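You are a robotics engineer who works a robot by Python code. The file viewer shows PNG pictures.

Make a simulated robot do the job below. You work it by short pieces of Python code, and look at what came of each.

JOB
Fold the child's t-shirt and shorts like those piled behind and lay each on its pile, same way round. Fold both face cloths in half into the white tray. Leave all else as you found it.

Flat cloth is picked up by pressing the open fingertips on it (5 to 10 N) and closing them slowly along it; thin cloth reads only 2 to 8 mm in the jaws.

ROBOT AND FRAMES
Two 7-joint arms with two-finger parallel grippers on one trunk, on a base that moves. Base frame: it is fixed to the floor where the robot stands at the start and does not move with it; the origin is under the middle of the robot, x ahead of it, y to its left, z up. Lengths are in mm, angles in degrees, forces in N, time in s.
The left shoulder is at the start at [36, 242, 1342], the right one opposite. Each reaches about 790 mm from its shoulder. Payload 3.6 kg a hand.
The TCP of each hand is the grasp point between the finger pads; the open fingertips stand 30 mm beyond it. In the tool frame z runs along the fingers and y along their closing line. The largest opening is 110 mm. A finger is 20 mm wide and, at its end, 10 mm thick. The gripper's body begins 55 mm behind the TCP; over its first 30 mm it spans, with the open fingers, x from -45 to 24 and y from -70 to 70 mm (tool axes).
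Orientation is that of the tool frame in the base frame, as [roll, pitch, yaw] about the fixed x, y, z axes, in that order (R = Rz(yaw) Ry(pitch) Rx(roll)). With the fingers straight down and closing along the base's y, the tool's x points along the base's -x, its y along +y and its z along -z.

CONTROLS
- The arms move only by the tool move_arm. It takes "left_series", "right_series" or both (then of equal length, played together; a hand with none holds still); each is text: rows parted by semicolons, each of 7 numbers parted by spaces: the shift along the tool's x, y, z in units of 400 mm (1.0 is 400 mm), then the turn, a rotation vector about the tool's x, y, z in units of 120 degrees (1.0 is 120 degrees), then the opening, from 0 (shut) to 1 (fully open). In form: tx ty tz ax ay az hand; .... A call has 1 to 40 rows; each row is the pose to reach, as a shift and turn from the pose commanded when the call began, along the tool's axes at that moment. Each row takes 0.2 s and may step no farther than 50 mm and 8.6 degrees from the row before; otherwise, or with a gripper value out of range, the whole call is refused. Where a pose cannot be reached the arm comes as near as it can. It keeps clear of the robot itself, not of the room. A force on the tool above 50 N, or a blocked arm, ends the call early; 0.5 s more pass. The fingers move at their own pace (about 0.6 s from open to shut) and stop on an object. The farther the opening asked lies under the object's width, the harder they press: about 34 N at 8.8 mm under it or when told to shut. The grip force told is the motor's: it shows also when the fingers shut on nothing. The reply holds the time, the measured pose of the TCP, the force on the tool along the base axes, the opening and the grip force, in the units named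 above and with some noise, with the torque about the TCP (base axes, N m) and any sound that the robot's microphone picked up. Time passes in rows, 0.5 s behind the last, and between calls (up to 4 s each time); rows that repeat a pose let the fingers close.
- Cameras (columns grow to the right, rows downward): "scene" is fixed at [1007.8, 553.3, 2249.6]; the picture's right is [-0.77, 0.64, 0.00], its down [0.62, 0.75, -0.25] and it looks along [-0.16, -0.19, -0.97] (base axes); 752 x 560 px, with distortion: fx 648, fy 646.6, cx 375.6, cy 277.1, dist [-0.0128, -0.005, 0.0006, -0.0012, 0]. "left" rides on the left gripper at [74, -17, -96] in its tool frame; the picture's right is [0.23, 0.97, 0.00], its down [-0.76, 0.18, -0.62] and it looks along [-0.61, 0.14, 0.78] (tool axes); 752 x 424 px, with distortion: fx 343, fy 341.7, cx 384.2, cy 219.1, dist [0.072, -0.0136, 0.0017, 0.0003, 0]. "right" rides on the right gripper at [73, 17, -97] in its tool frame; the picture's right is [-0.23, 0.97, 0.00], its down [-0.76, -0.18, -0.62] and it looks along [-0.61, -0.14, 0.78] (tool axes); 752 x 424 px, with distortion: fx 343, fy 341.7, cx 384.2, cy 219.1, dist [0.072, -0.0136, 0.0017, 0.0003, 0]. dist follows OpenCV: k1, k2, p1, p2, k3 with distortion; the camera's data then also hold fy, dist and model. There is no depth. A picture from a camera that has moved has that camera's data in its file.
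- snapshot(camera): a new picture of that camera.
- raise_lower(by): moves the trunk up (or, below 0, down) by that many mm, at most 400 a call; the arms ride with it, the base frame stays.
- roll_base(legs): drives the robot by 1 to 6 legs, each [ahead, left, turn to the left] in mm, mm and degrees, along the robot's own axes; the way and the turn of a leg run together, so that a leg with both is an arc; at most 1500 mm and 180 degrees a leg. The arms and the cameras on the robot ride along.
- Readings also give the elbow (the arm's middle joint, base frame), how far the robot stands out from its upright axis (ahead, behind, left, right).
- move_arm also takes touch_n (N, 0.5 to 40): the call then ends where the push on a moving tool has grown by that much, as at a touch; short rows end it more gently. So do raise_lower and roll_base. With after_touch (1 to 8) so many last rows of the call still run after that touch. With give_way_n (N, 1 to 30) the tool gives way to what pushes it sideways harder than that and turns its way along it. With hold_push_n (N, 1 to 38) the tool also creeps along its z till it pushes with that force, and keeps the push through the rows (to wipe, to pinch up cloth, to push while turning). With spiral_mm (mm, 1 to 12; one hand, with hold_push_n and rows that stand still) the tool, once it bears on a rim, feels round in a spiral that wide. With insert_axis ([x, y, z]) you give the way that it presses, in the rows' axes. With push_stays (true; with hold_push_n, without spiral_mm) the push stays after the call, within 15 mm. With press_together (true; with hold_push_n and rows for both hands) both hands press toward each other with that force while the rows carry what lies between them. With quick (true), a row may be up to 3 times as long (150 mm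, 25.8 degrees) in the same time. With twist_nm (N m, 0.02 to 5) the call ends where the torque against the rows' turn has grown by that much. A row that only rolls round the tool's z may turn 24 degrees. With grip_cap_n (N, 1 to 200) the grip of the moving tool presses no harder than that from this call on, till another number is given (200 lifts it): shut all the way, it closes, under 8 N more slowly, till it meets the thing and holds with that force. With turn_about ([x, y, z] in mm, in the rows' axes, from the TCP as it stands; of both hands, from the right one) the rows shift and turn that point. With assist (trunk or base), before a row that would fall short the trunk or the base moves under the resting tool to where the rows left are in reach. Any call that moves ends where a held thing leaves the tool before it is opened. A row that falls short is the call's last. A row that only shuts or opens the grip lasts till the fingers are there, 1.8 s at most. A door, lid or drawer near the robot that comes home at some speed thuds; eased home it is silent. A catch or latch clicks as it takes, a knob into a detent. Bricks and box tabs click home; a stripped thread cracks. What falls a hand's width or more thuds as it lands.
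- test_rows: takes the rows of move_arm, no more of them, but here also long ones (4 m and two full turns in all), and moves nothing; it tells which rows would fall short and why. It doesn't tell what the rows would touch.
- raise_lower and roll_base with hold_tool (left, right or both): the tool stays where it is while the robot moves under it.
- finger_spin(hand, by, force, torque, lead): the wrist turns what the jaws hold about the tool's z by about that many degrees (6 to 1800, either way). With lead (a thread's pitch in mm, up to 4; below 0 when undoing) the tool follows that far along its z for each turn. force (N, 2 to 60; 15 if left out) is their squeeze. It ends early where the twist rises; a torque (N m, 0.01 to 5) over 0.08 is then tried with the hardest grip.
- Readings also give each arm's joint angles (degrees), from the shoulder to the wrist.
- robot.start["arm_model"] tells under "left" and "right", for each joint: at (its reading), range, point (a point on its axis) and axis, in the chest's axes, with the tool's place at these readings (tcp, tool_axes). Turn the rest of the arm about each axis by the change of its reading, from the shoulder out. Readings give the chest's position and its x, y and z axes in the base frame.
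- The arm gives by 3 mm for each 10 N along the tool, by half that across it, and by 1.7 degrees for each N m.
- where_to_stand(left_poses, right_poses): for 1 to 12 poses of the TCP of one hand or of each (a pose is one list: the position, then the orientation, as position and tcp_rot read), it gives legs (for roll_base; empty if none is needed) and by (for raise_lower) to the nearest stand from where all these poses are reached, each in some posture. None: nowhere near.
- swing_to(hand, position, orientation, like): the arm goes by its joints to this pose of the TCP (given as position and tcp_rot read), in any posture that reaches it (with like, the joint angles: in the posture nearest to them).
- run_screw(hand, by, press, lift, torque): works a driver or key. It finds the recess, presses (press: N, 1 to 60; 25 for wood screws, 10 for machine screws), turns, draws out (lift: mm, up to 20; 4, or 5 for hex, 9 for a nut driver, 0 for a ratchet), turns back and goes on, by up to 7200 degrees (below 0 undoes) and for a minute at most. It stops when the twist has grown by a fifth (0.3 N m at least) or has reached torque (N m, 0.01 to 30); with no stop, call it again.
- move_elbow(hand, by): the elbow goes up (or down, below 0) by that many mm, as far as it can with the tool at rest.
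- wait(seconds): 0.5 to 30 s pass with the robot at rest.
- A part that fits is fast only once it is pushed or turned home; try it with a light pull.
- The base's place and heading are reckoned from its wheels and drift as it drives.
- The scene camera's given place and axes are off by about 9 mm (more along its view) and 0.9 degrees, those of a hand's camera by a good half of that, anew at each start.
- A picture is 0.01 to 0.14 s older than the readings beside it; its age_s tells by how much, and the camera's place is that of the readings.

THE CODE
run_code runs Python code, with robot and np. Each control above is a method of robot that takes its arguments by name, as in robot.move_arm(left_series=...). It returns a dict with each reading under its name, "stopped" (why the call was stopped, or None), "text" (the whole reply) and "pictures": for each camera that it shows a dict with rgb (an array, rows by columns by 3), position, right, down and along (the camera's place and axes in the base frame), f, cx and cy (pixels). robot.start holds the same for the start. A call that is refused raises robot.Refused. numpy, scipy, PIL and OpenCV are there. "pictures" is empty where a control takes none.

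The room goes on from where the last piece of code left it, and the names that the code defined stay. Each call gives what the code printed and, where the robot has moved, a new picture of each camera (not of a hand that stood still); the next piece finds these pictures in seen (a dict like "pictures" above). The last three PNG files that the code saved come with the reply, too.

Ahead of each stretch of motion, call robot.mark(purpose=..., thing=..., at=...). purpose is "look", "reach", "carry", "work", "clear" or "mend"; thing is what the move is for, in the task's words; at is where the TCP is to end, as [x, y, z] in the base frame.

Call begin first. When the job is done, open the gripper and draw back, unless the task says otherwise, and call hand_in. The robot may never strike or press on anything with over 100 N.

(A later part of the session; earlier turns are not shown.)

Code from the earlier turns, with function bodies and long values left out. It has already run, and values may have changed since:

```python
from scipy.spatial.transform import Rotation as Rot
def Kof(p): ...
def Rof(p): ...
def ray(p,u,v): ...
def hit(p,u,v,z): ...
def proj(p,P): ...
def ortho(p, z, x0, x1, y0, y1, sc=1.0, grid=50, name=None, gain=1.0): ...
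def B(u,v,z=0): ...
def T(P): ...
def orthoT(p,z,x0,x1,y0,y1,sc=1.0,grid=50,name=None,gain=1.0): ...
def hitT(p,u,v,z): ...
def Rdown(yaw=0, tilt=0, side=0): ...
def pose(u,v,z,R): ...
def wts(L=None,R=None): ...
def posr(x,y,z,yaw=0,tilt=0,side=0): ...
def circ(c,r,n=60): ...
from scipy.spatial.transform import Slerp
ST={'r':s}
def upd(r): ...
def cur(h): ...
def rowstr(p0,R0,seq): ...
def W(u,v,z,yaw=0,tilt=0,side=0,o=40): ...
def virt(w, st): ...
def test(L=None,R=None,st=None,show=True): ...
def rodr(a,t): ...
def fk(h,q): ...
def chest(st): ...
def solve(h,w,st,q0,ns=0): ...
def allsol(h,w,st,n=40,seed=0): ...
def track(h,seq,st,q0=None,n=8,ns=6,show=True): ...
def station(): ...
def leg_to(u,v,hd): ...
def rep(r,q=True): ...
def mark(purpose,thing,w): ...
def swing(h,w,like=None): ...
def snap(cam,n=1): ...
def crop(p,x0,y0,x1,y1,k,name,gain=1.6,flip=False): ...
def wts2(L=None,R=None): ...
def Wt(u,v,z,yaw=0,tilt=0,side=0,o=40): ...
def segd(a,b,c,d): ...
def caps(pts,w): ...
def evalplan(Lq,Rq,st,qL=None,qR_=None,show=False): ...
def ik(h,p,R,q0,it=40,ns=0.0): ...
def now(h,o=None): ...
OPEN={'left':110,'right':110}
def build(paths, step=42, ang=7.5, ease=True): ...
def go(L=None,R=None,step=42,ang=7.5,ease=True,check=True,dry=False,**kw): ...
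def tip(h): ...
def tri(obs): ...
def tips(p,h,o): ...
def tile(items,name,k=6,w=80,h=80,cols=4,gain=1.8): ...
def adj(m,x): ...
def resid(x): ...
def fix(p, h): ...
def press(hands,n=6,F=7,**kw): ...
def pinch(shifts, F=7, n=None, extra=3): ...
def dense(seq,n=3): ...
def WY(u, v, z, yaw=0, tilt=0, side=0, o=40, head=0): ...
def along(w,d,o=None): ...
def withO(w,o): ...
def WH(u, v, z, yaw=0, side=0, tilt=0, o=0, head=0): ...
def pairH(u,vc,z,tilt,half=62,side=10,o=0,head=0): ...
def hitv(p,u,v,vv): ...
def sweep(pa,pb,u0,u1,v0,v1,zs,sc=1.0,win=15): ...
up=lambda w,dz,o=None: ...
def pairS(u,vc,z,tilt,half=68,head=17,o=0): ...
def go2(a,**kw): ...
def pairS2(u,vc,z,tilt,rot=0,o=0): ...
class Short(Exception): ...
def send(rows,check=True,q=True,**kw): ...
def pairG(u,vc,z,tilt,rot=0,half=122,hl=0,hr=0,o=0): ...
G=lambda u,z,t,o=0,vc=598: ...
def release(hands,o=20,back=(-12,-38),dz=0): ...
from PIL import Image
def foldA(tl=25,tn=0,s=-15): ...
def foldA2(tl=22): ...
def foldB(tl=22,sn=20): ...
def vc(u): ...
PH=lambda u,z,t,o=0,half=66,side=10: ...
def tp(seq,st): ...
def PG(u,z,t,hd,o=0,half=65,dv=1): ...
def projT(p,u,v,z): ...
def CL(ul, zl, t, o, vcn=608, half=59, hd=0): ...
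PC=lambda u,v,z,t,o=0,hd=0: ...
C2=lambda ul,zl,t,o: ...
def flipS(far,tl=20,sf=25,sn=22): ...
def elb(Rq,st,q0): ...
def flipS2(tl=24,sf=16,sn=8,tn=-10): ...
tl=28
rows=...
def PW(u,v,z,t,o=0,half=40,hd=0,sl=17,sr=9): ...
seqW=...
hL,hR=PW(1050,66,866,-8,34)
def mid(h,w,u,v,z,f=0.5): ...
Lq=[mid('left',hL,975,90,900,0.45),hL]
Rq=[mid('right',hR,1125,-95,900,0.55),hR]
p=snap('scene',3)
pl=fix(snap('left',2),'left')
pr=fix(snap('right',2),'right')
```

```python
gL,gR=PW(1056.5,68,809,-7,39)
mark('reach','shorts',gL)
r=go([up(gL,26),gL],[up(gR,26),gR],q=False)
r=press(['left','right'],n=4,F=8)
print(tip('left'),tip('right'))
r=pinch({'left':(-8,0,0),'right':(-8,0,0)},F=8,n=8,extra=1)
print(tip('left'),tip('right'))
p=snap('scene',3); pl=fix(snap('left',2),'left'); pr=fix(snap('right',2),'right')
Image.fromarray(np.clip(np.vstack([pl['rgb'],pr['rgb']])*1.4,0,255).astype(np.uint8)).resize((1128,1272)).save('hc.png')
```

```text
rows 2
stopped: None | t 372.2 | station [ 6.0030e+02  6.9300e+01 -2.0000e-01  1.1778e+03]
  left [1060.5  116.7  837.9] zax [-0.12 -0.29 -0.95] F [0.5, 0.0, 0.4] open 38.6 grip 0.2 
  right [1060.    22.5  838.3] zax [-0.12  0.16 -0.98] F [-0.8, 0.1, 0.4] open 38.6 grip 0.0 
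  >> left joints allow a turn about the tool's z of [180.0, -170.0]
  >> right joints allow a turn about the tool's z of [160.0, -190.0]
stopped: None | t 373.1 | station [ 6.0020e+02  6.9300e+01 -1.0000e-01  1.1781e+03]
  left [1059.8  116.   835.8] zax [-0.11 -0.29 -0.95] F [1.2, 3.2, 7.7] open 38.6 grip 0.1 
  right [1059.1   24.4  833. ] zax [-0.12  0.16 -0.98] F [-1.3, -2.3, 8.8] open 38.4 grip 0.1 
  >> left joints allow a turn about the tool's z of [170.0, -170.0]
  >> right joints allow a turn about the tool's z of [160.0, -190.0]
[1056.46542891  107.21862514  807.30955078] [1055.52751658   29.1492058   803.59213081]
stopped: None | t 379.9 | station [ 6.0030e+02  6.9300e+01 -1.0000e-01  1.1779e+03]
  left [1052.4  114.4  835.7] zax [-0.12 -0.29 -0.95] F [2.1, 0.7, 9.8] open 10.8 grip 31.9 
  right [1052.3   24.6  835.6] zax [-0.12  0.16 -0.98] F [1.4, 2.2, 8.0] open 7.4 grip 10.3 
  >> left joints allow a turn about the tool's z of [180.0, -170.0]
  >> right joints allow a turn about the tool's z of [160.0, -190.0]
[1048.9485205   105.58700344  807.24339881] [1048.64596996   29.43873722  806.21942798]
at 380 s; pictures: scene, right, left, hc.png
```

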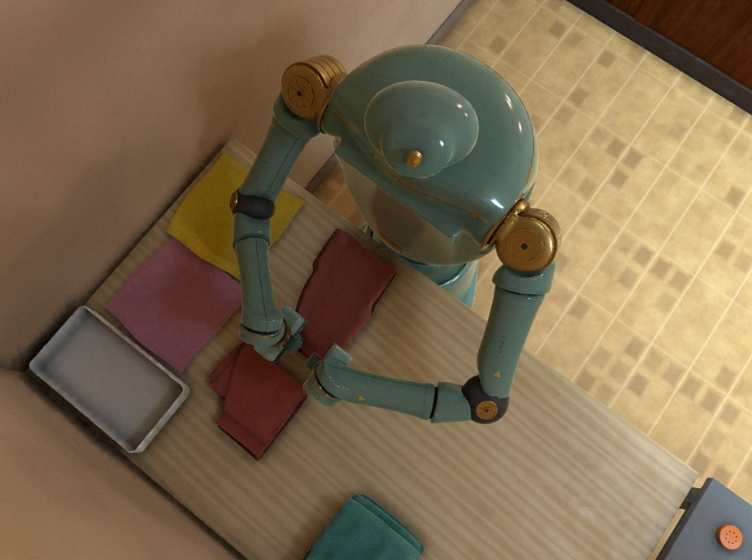

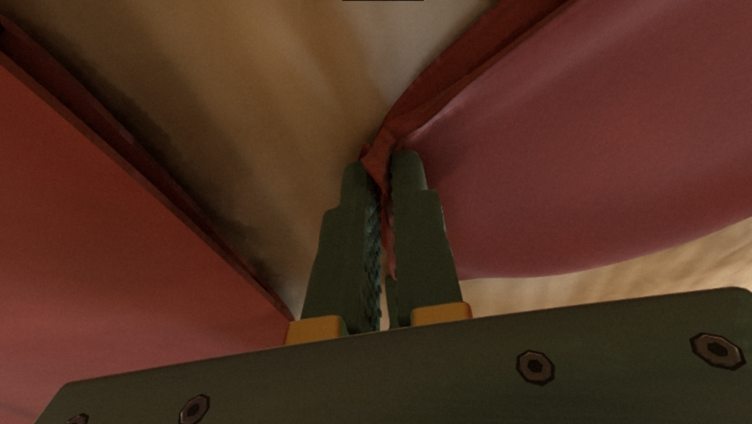

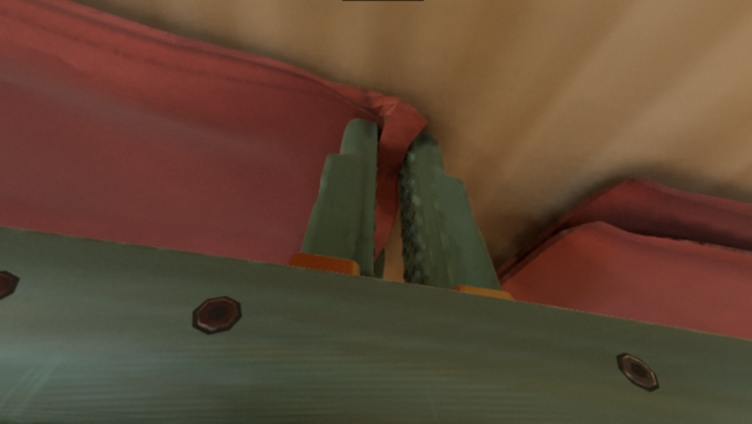

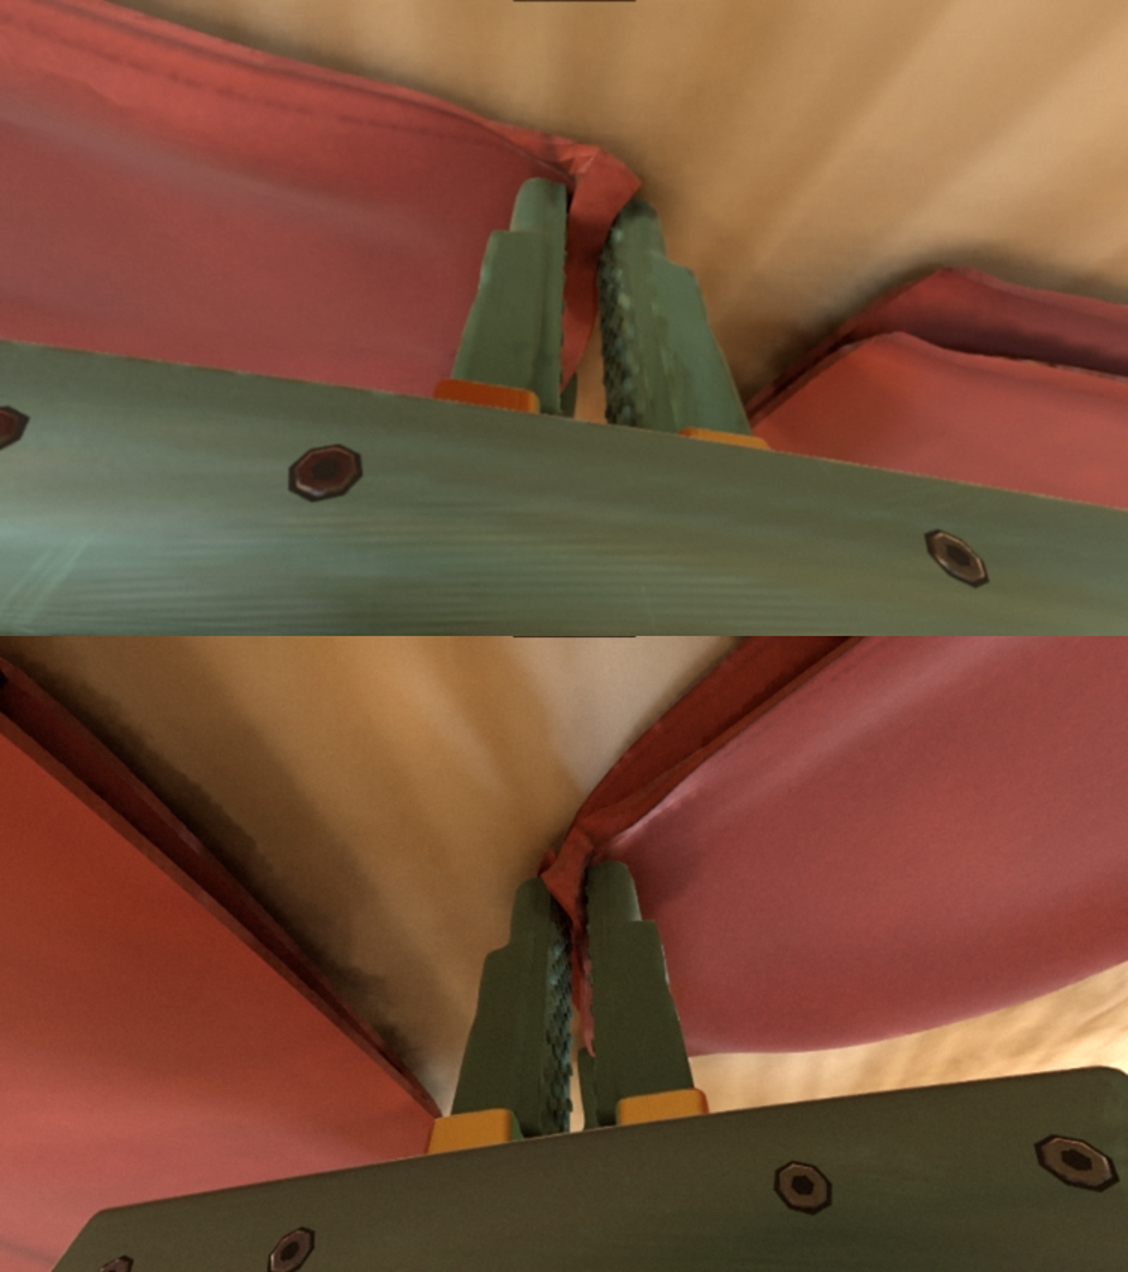

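```python
print(ST['r']['clock'],station(),tip('left'),tip('right'),OPEN)
r0=robot.snapshot(camera='scene'); print(r0['text'][:900])
p=snap('scene',3)
orthoT(p,806,700,1320,-160,340,1.8,50,'os.png',1.6)
```

```text
379.9 (np.float64(600.3308312053551), np.float64(69.31344100740836), -0.09999999999999964, 1177.9) [1048.9485205   105.58700344  807.24339881] [1048.64596996   29.43873722  806.21942798] {'left': np.float64(0.0), 'right': np.float64(0.0)}
taken
at 380 s; pictures: os.png
```

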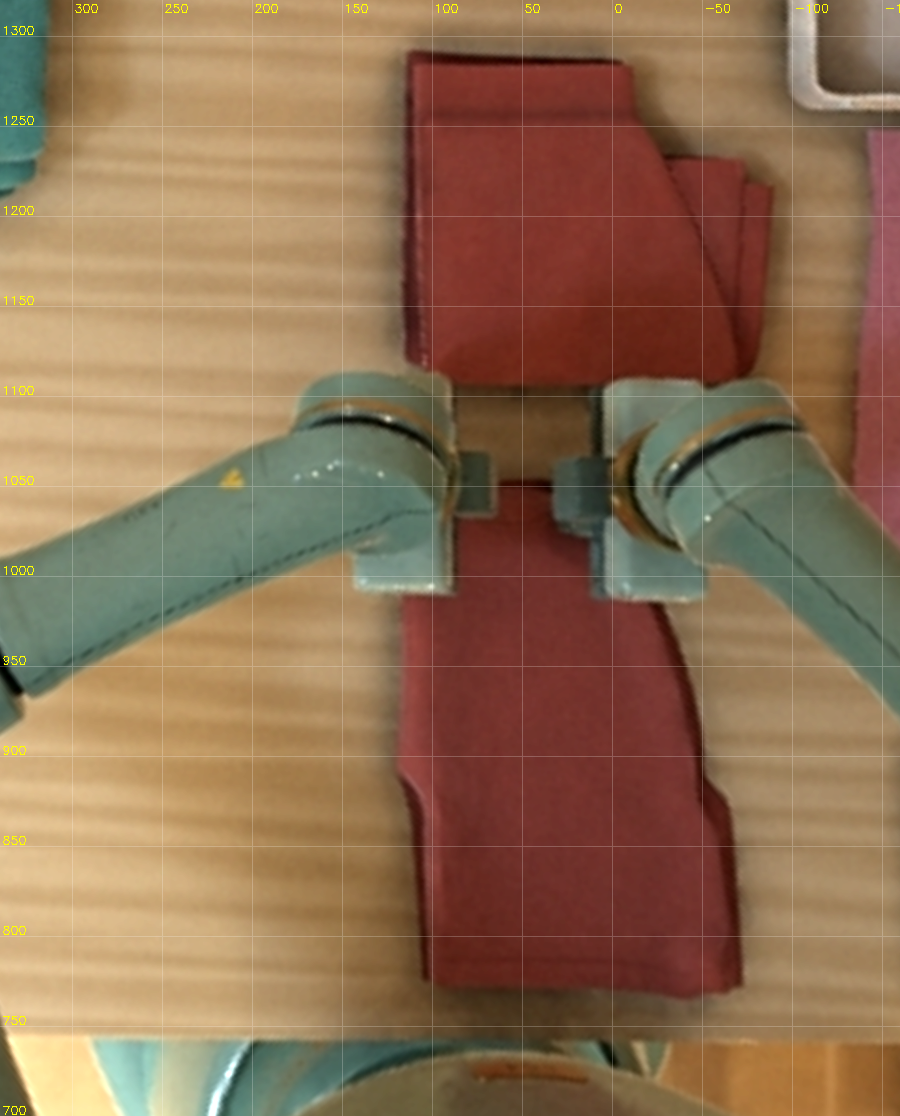

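```python
PW2=lambda u,v,z,t,o=0,hd=0: PW(u,v,z,t,o,38.3,hd)
mark('carry','shorts',PW2(1260,62,860,25)[0])
seq=[PW2(1047,67.5,830,-6),PW2(1040,67.5,915,2)]
r=go([a for a,b in seq],[b for a,b in seq],step=28,ang=5)
p=snap('scene',3); pl=fix(snap('left',2),'left'); pr=fix(snap('right',2),'right')
orthoT(p,806,700,1320,-160,340,1.8,50,'os.png',1.6)
Image.fromarray(np.clip(np.vstack([pl['rgb'],pr['rgb']])*1.4,0,255).astype(np.uint8)).resize((1128,1272)).save('hc.png')
```

```text
rows 4
stopped: None | t 381.2 | station [ 6.0020e+02  6.9300e+01 -1.0000e-01  1.1774e+03]
  left [1039.2  115.   940. ] zax [ 0.03 -0.29 -0.96] F [0.1, -0.1, -0.4] open 10.7 grip 31.4 q [  76.   30.  -73.  112.  107. -102.   19.] elbow [ 942.  441. 1072.]
  right [1037.4   23.8  940.9] zax [ 0.04  0.15 -0.99] F [-0.2, 0.2, 0.0] open 5.3 grip 3.6 q [  63.   18.  -57.  109.  114. -138.   36.] elbow [ 930. -250. 1010.]
  >> left joints allow a turn about the tool's z of [200.0, -160.0]
  >> right joints allow a turn about the tool's z of [150.0, -220.0]
at 381 s; pictures: scene, right, left, os.png, hc.png
```

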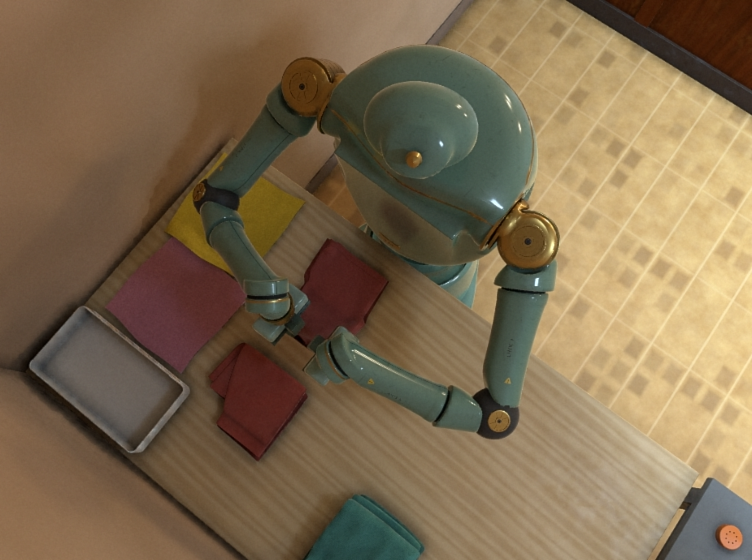

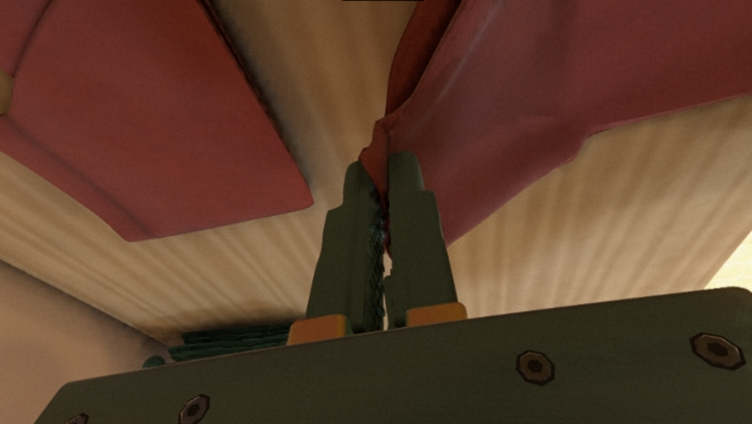

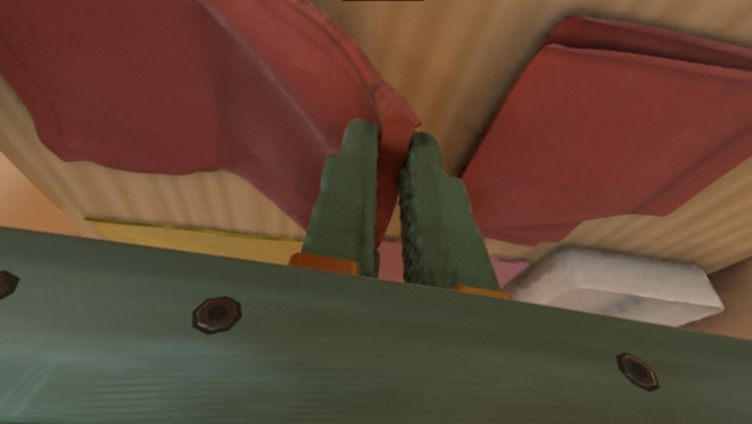

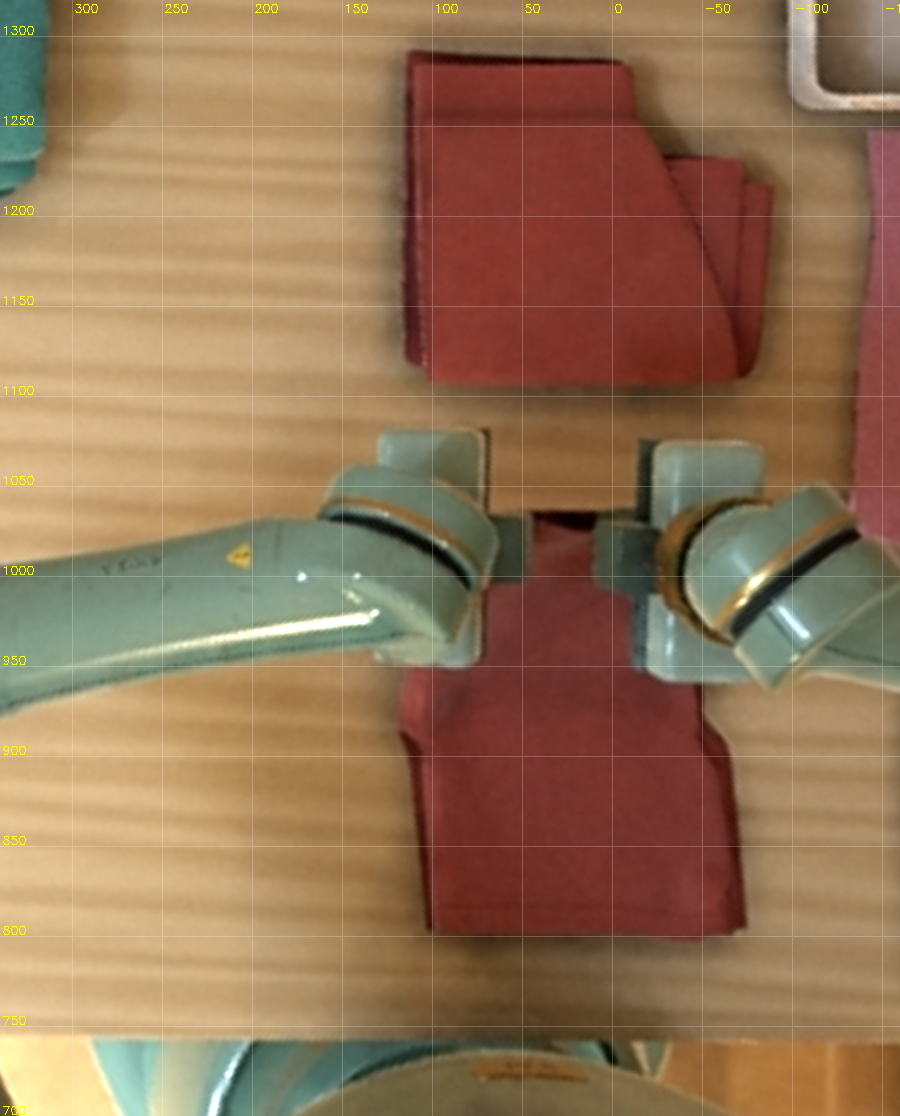

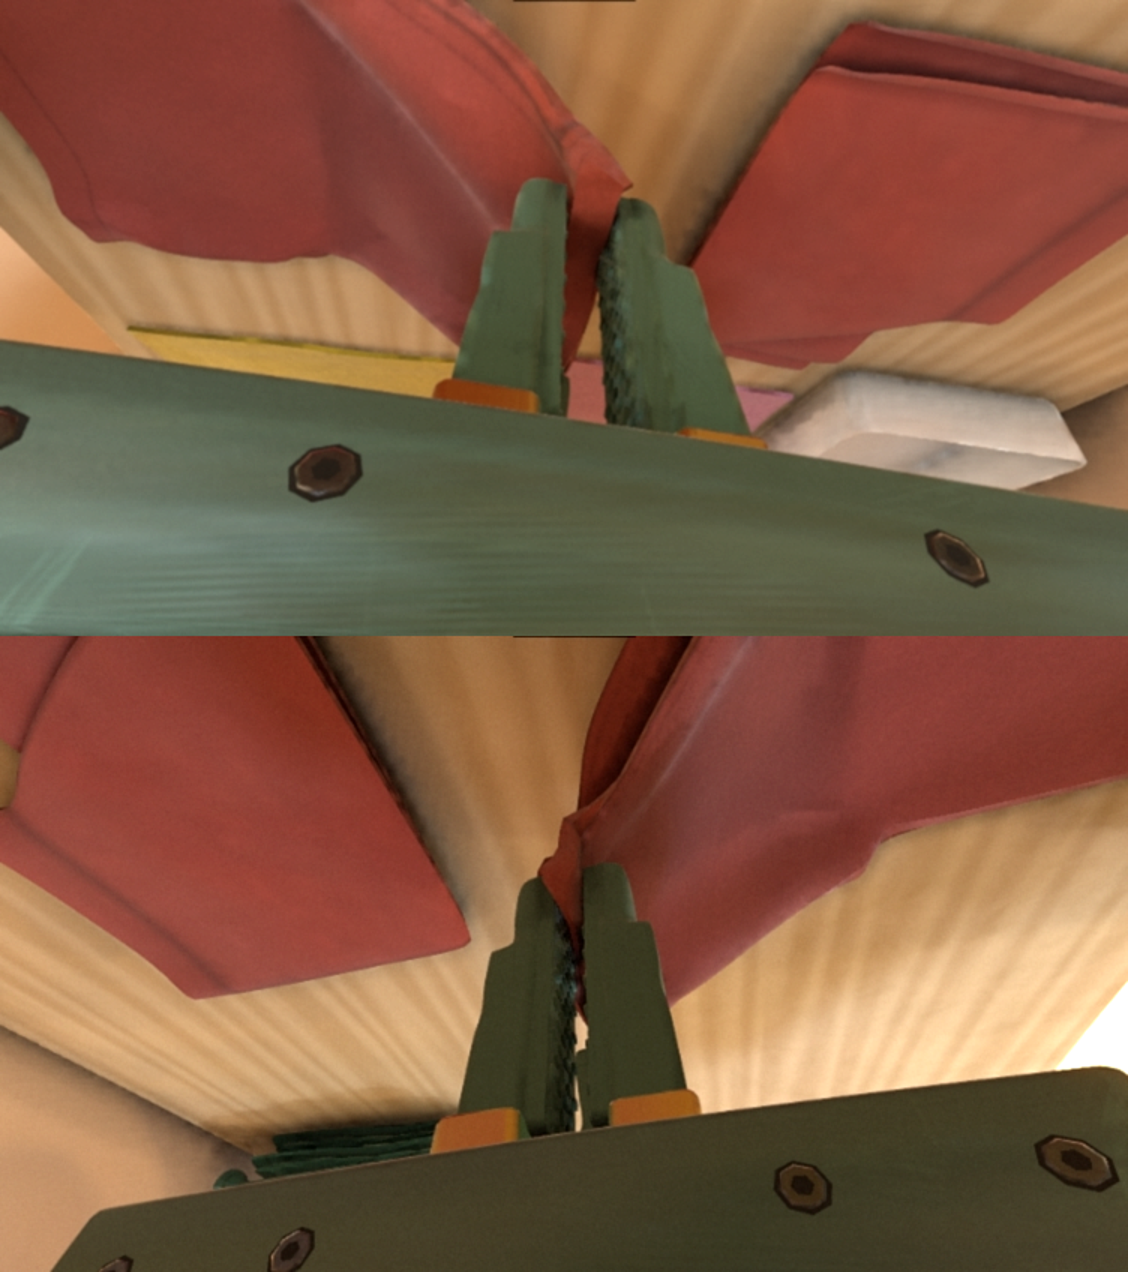

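```python
seq=[PW2(1040,66,1000,8),PW2(1070,62,1090,15),PW2(1140,58,1124,20),PW2(1222,56,1122,24)]
tp(seq+[PW2(1222,56,1095,24),PW2(1120,56,988,12),PW2(1190,59,925,15),PW2(1255,62,855,22)],station())
r=go([a for a,b in seq],[b for a,b in seq],step=26,ang=5)
p=snap('scene',1); pl=fix(snap('left',1),'left'); pr=fix(snap('right',1),'right')
orthoT(p,840,1000,1400,-160,240,2.5,50,'os.png',1.6)
Image.fromarray(np.clip(np.vstack([pl['rgb'],pr['rgb']])*1.4,0,255).astype(np.uint8)).resize((1128,1272)).save('hc.png')
```

```text
(np.float64(600.2337595571972), np.float64(69.33746381165608), -0.09999999999999964, 1177.4) (0, 40, 197, 28)
every row is in reach
rows 14
stopped: None | t 385.2 | station [ 6.0030e+02  6.9300e+01 -1.0000e-01  1.1771e+03]
  left [1209.2  102.2 1148.4] zax [ 0.39 -0.29 -0.87] F [0.1, 0.1, -0.3] open 10.7 grip 31.4 q [  99.   16.  -62.   79.  108. -110.    0.] elbow [ 984.  369. 1186.]
  right [1210.    13.6 1148.6] zax [ 0.4   0.16 -0.9 ] F [-0.1, 0.0, -0.3] open 3.9 grip 34.0 q [  91.    8.  -47.   77.  104. -135.    9.] elbow [ 987. -201. 1152.]
  >> left joints allow a turn about the tool's z of [180.0, -180.0]
  >> right joints allow a turn about the tool's z of [170.0, -190.0]
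at 387 s; pictures: scene, right, left, os.png, hc.png
```

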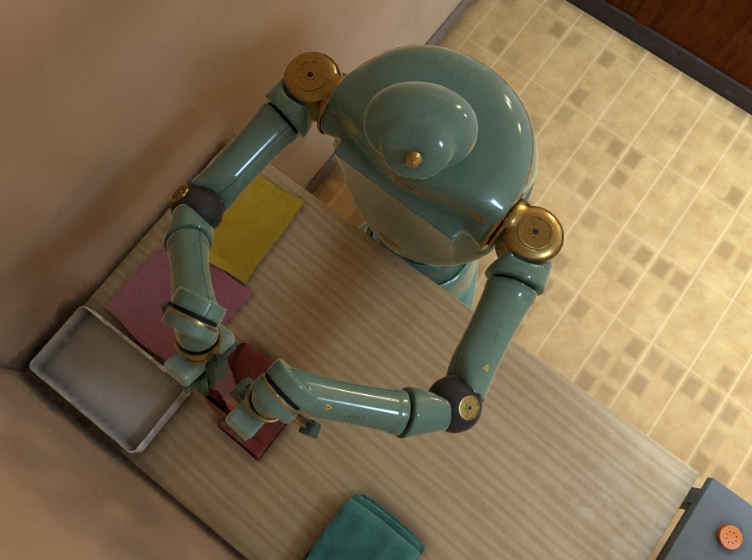

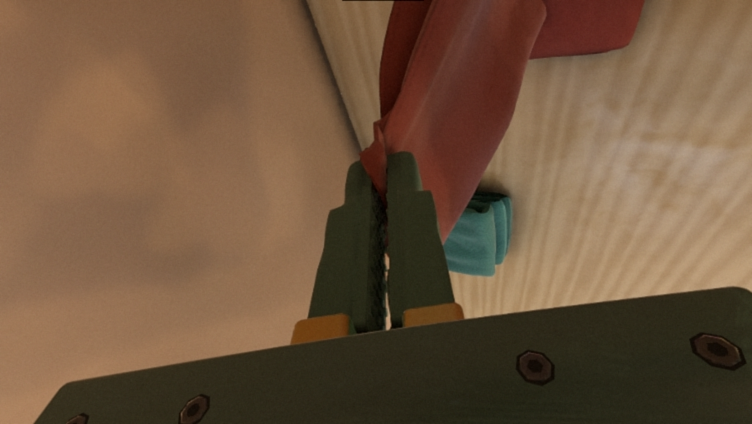

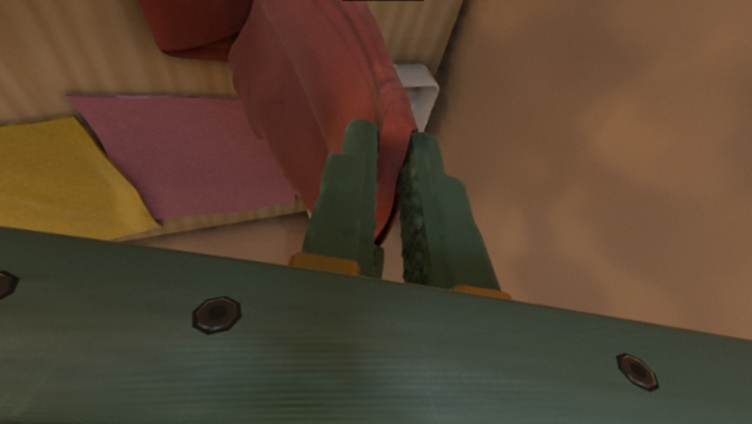

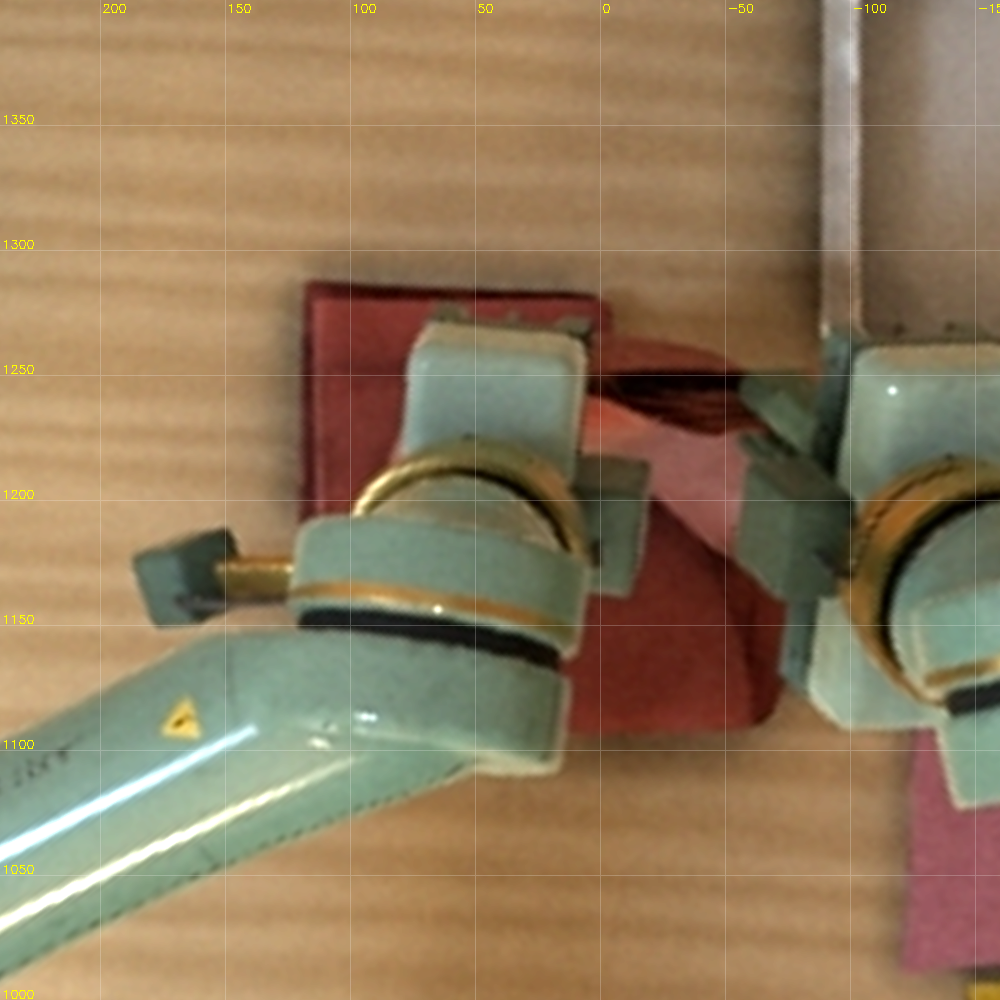

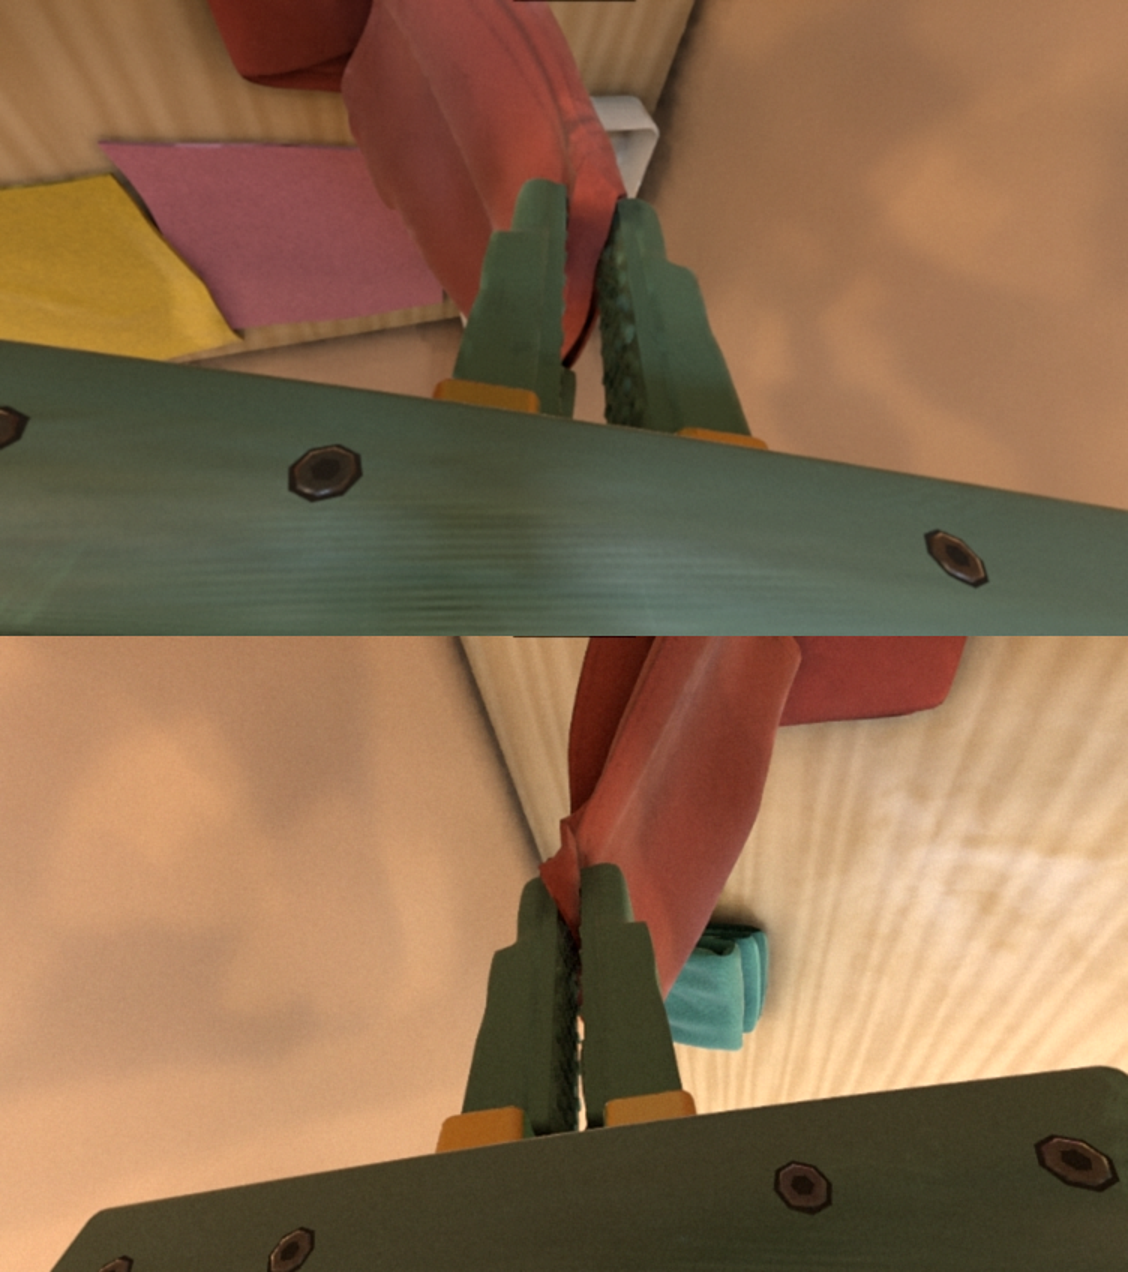

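```python
pl=fix(snap('left',1),'left'); pr=fix(snap('right',1),'right'); p=snap('scene',2)
for z in (855,875):
    print(z,hitT(pl,228,62,z),hitT(pr,546,12,z))
orthoT(pl,860,1100,1340,-140,140,3,20,'ol.png',1.6); orthoT(pr,860,1100,1340,-100,180,3,20,'or.png',1.6)
Image.fromarray(np.hstack([np.array(Image.open('ol.png')),np.array(Image.open('or.png'))])).save('olr.png')
crop(p,170,320,330,470,7,'cs.png',1.8)
crop(pl,150,0,450,260,4,'cl.png',1.6)
```

```text
855 [1179.00469741  -47.79846395  855.        ] [1185.08859708   66.56748182  855.        ]
875 [1178.36639836  -34.57233303  875.        ] [1183.93904449   58.83140241  875.        ]
at 389 s; pictures: olr.png, cs.png, cl.png
```

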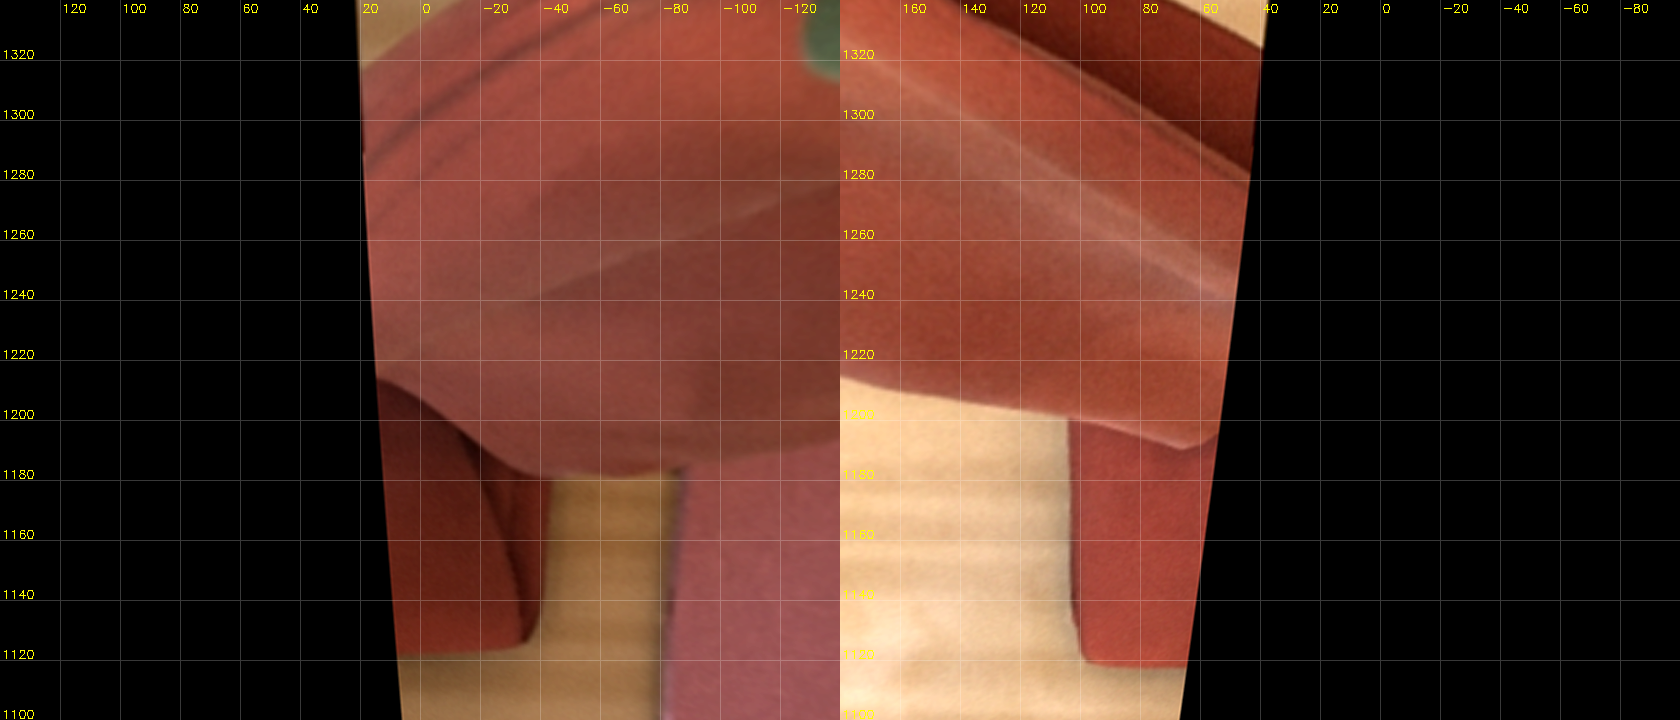

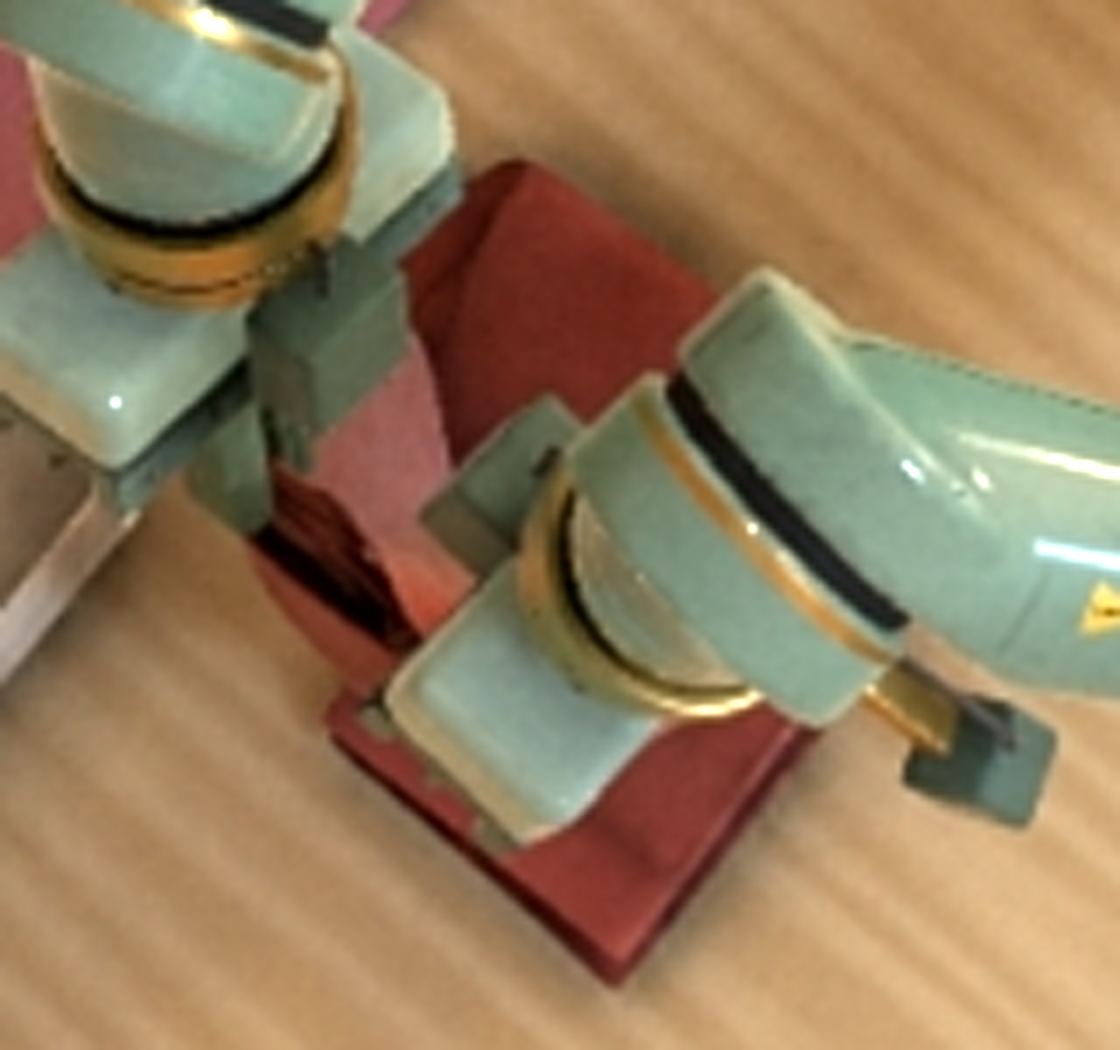

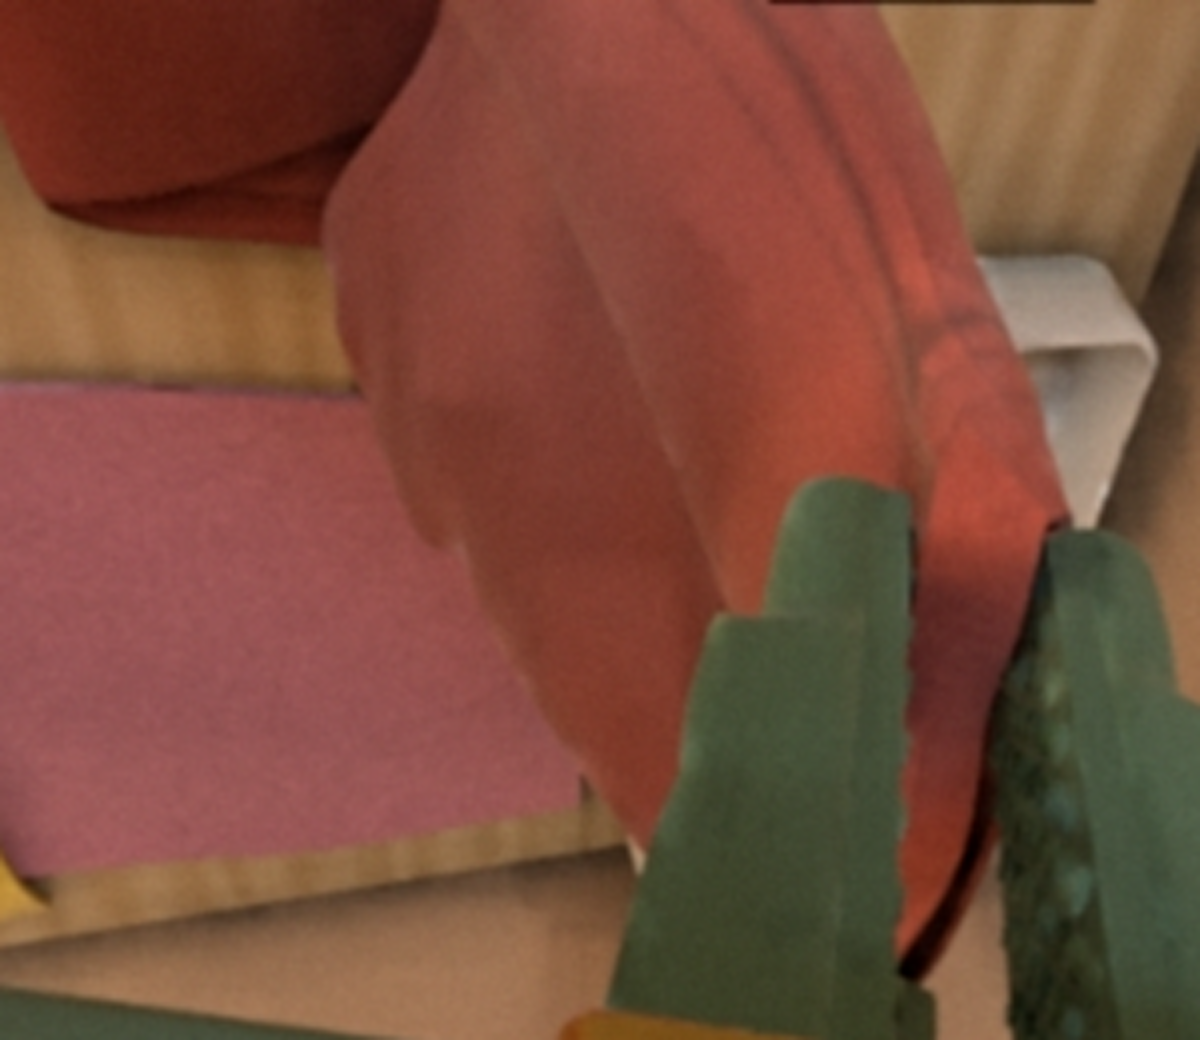

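```python
mark('work','shorts',PW2(1122,55,990,12)[0])
seq=[PW2(1256,55,1114,29),PW2(1258,55,1096,29),PW2(1232,55,1080,27),PW2(1190,55,1046,22),PW2(1150,55,1012,17),PW2(1126,55,990,14)]
r=go([a for a,b in seq],[b for a,b in seq],step=16,ang=5)
p=snap('scene',3); pl=fix(snap('left',2),'left'); pr=fix(snap('right',2),'right')
orthoT(p,834,1000,1400,-160,240,2.5,50,'os.png',1.6)
orthoT(pl,834,1080,1340,-120,160,3,20,'ol.png',1.6); orthoT(pr,834,1080,1340,-120,160,3,20,'or.png',1.6)
Image.fromarray(np.hstack([np.array(Image.open('ol.png')),np.array(Image.open('or.png'))])).save('olr.png')
orthoT(p,834,1000,1400,-160,240,2.5,50,'os.png',1.6)
Image.fromarray(np.clip(np.vstack([pl['rgb'],pr['rgb']])*1.4,0,255).astype(np.uint8)).resize((1128,1272)).save('hc.png')
```

```text
rows 14
stopped: None | t 391.9 | station [ 6.0030e+02  6.9300e+01 -1.0000e-01  1.1774e+03]
  left [1118.6  101.9 1017.8] zax [ 0.23 -0.29 -0.93] F [0.3, 0.0, -0.6] open 10.7 grip 31.2 q [  84.   25.  -68.  102.  105. -106.   14.] elbow [ 966.  412. 1110.]
  right [1119.1   12.2 1019. ] zax [ 0.24  0.16 -0.96] F [0.0, 0.3, 0.2] open 3.9 grip 33.7 q [  76.   18.  -56.  100.  109. -133.   25.] elbow [ 961. -250. 1071.]
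  >> left joints allow a turn about the tool's z of [190.0, -160.0]
  >> right joints allow a turn about the tool's z of [160.0, -210.0]
at 392 s; pictures: scene, right, left, olr.png, os.png, hc.png
```

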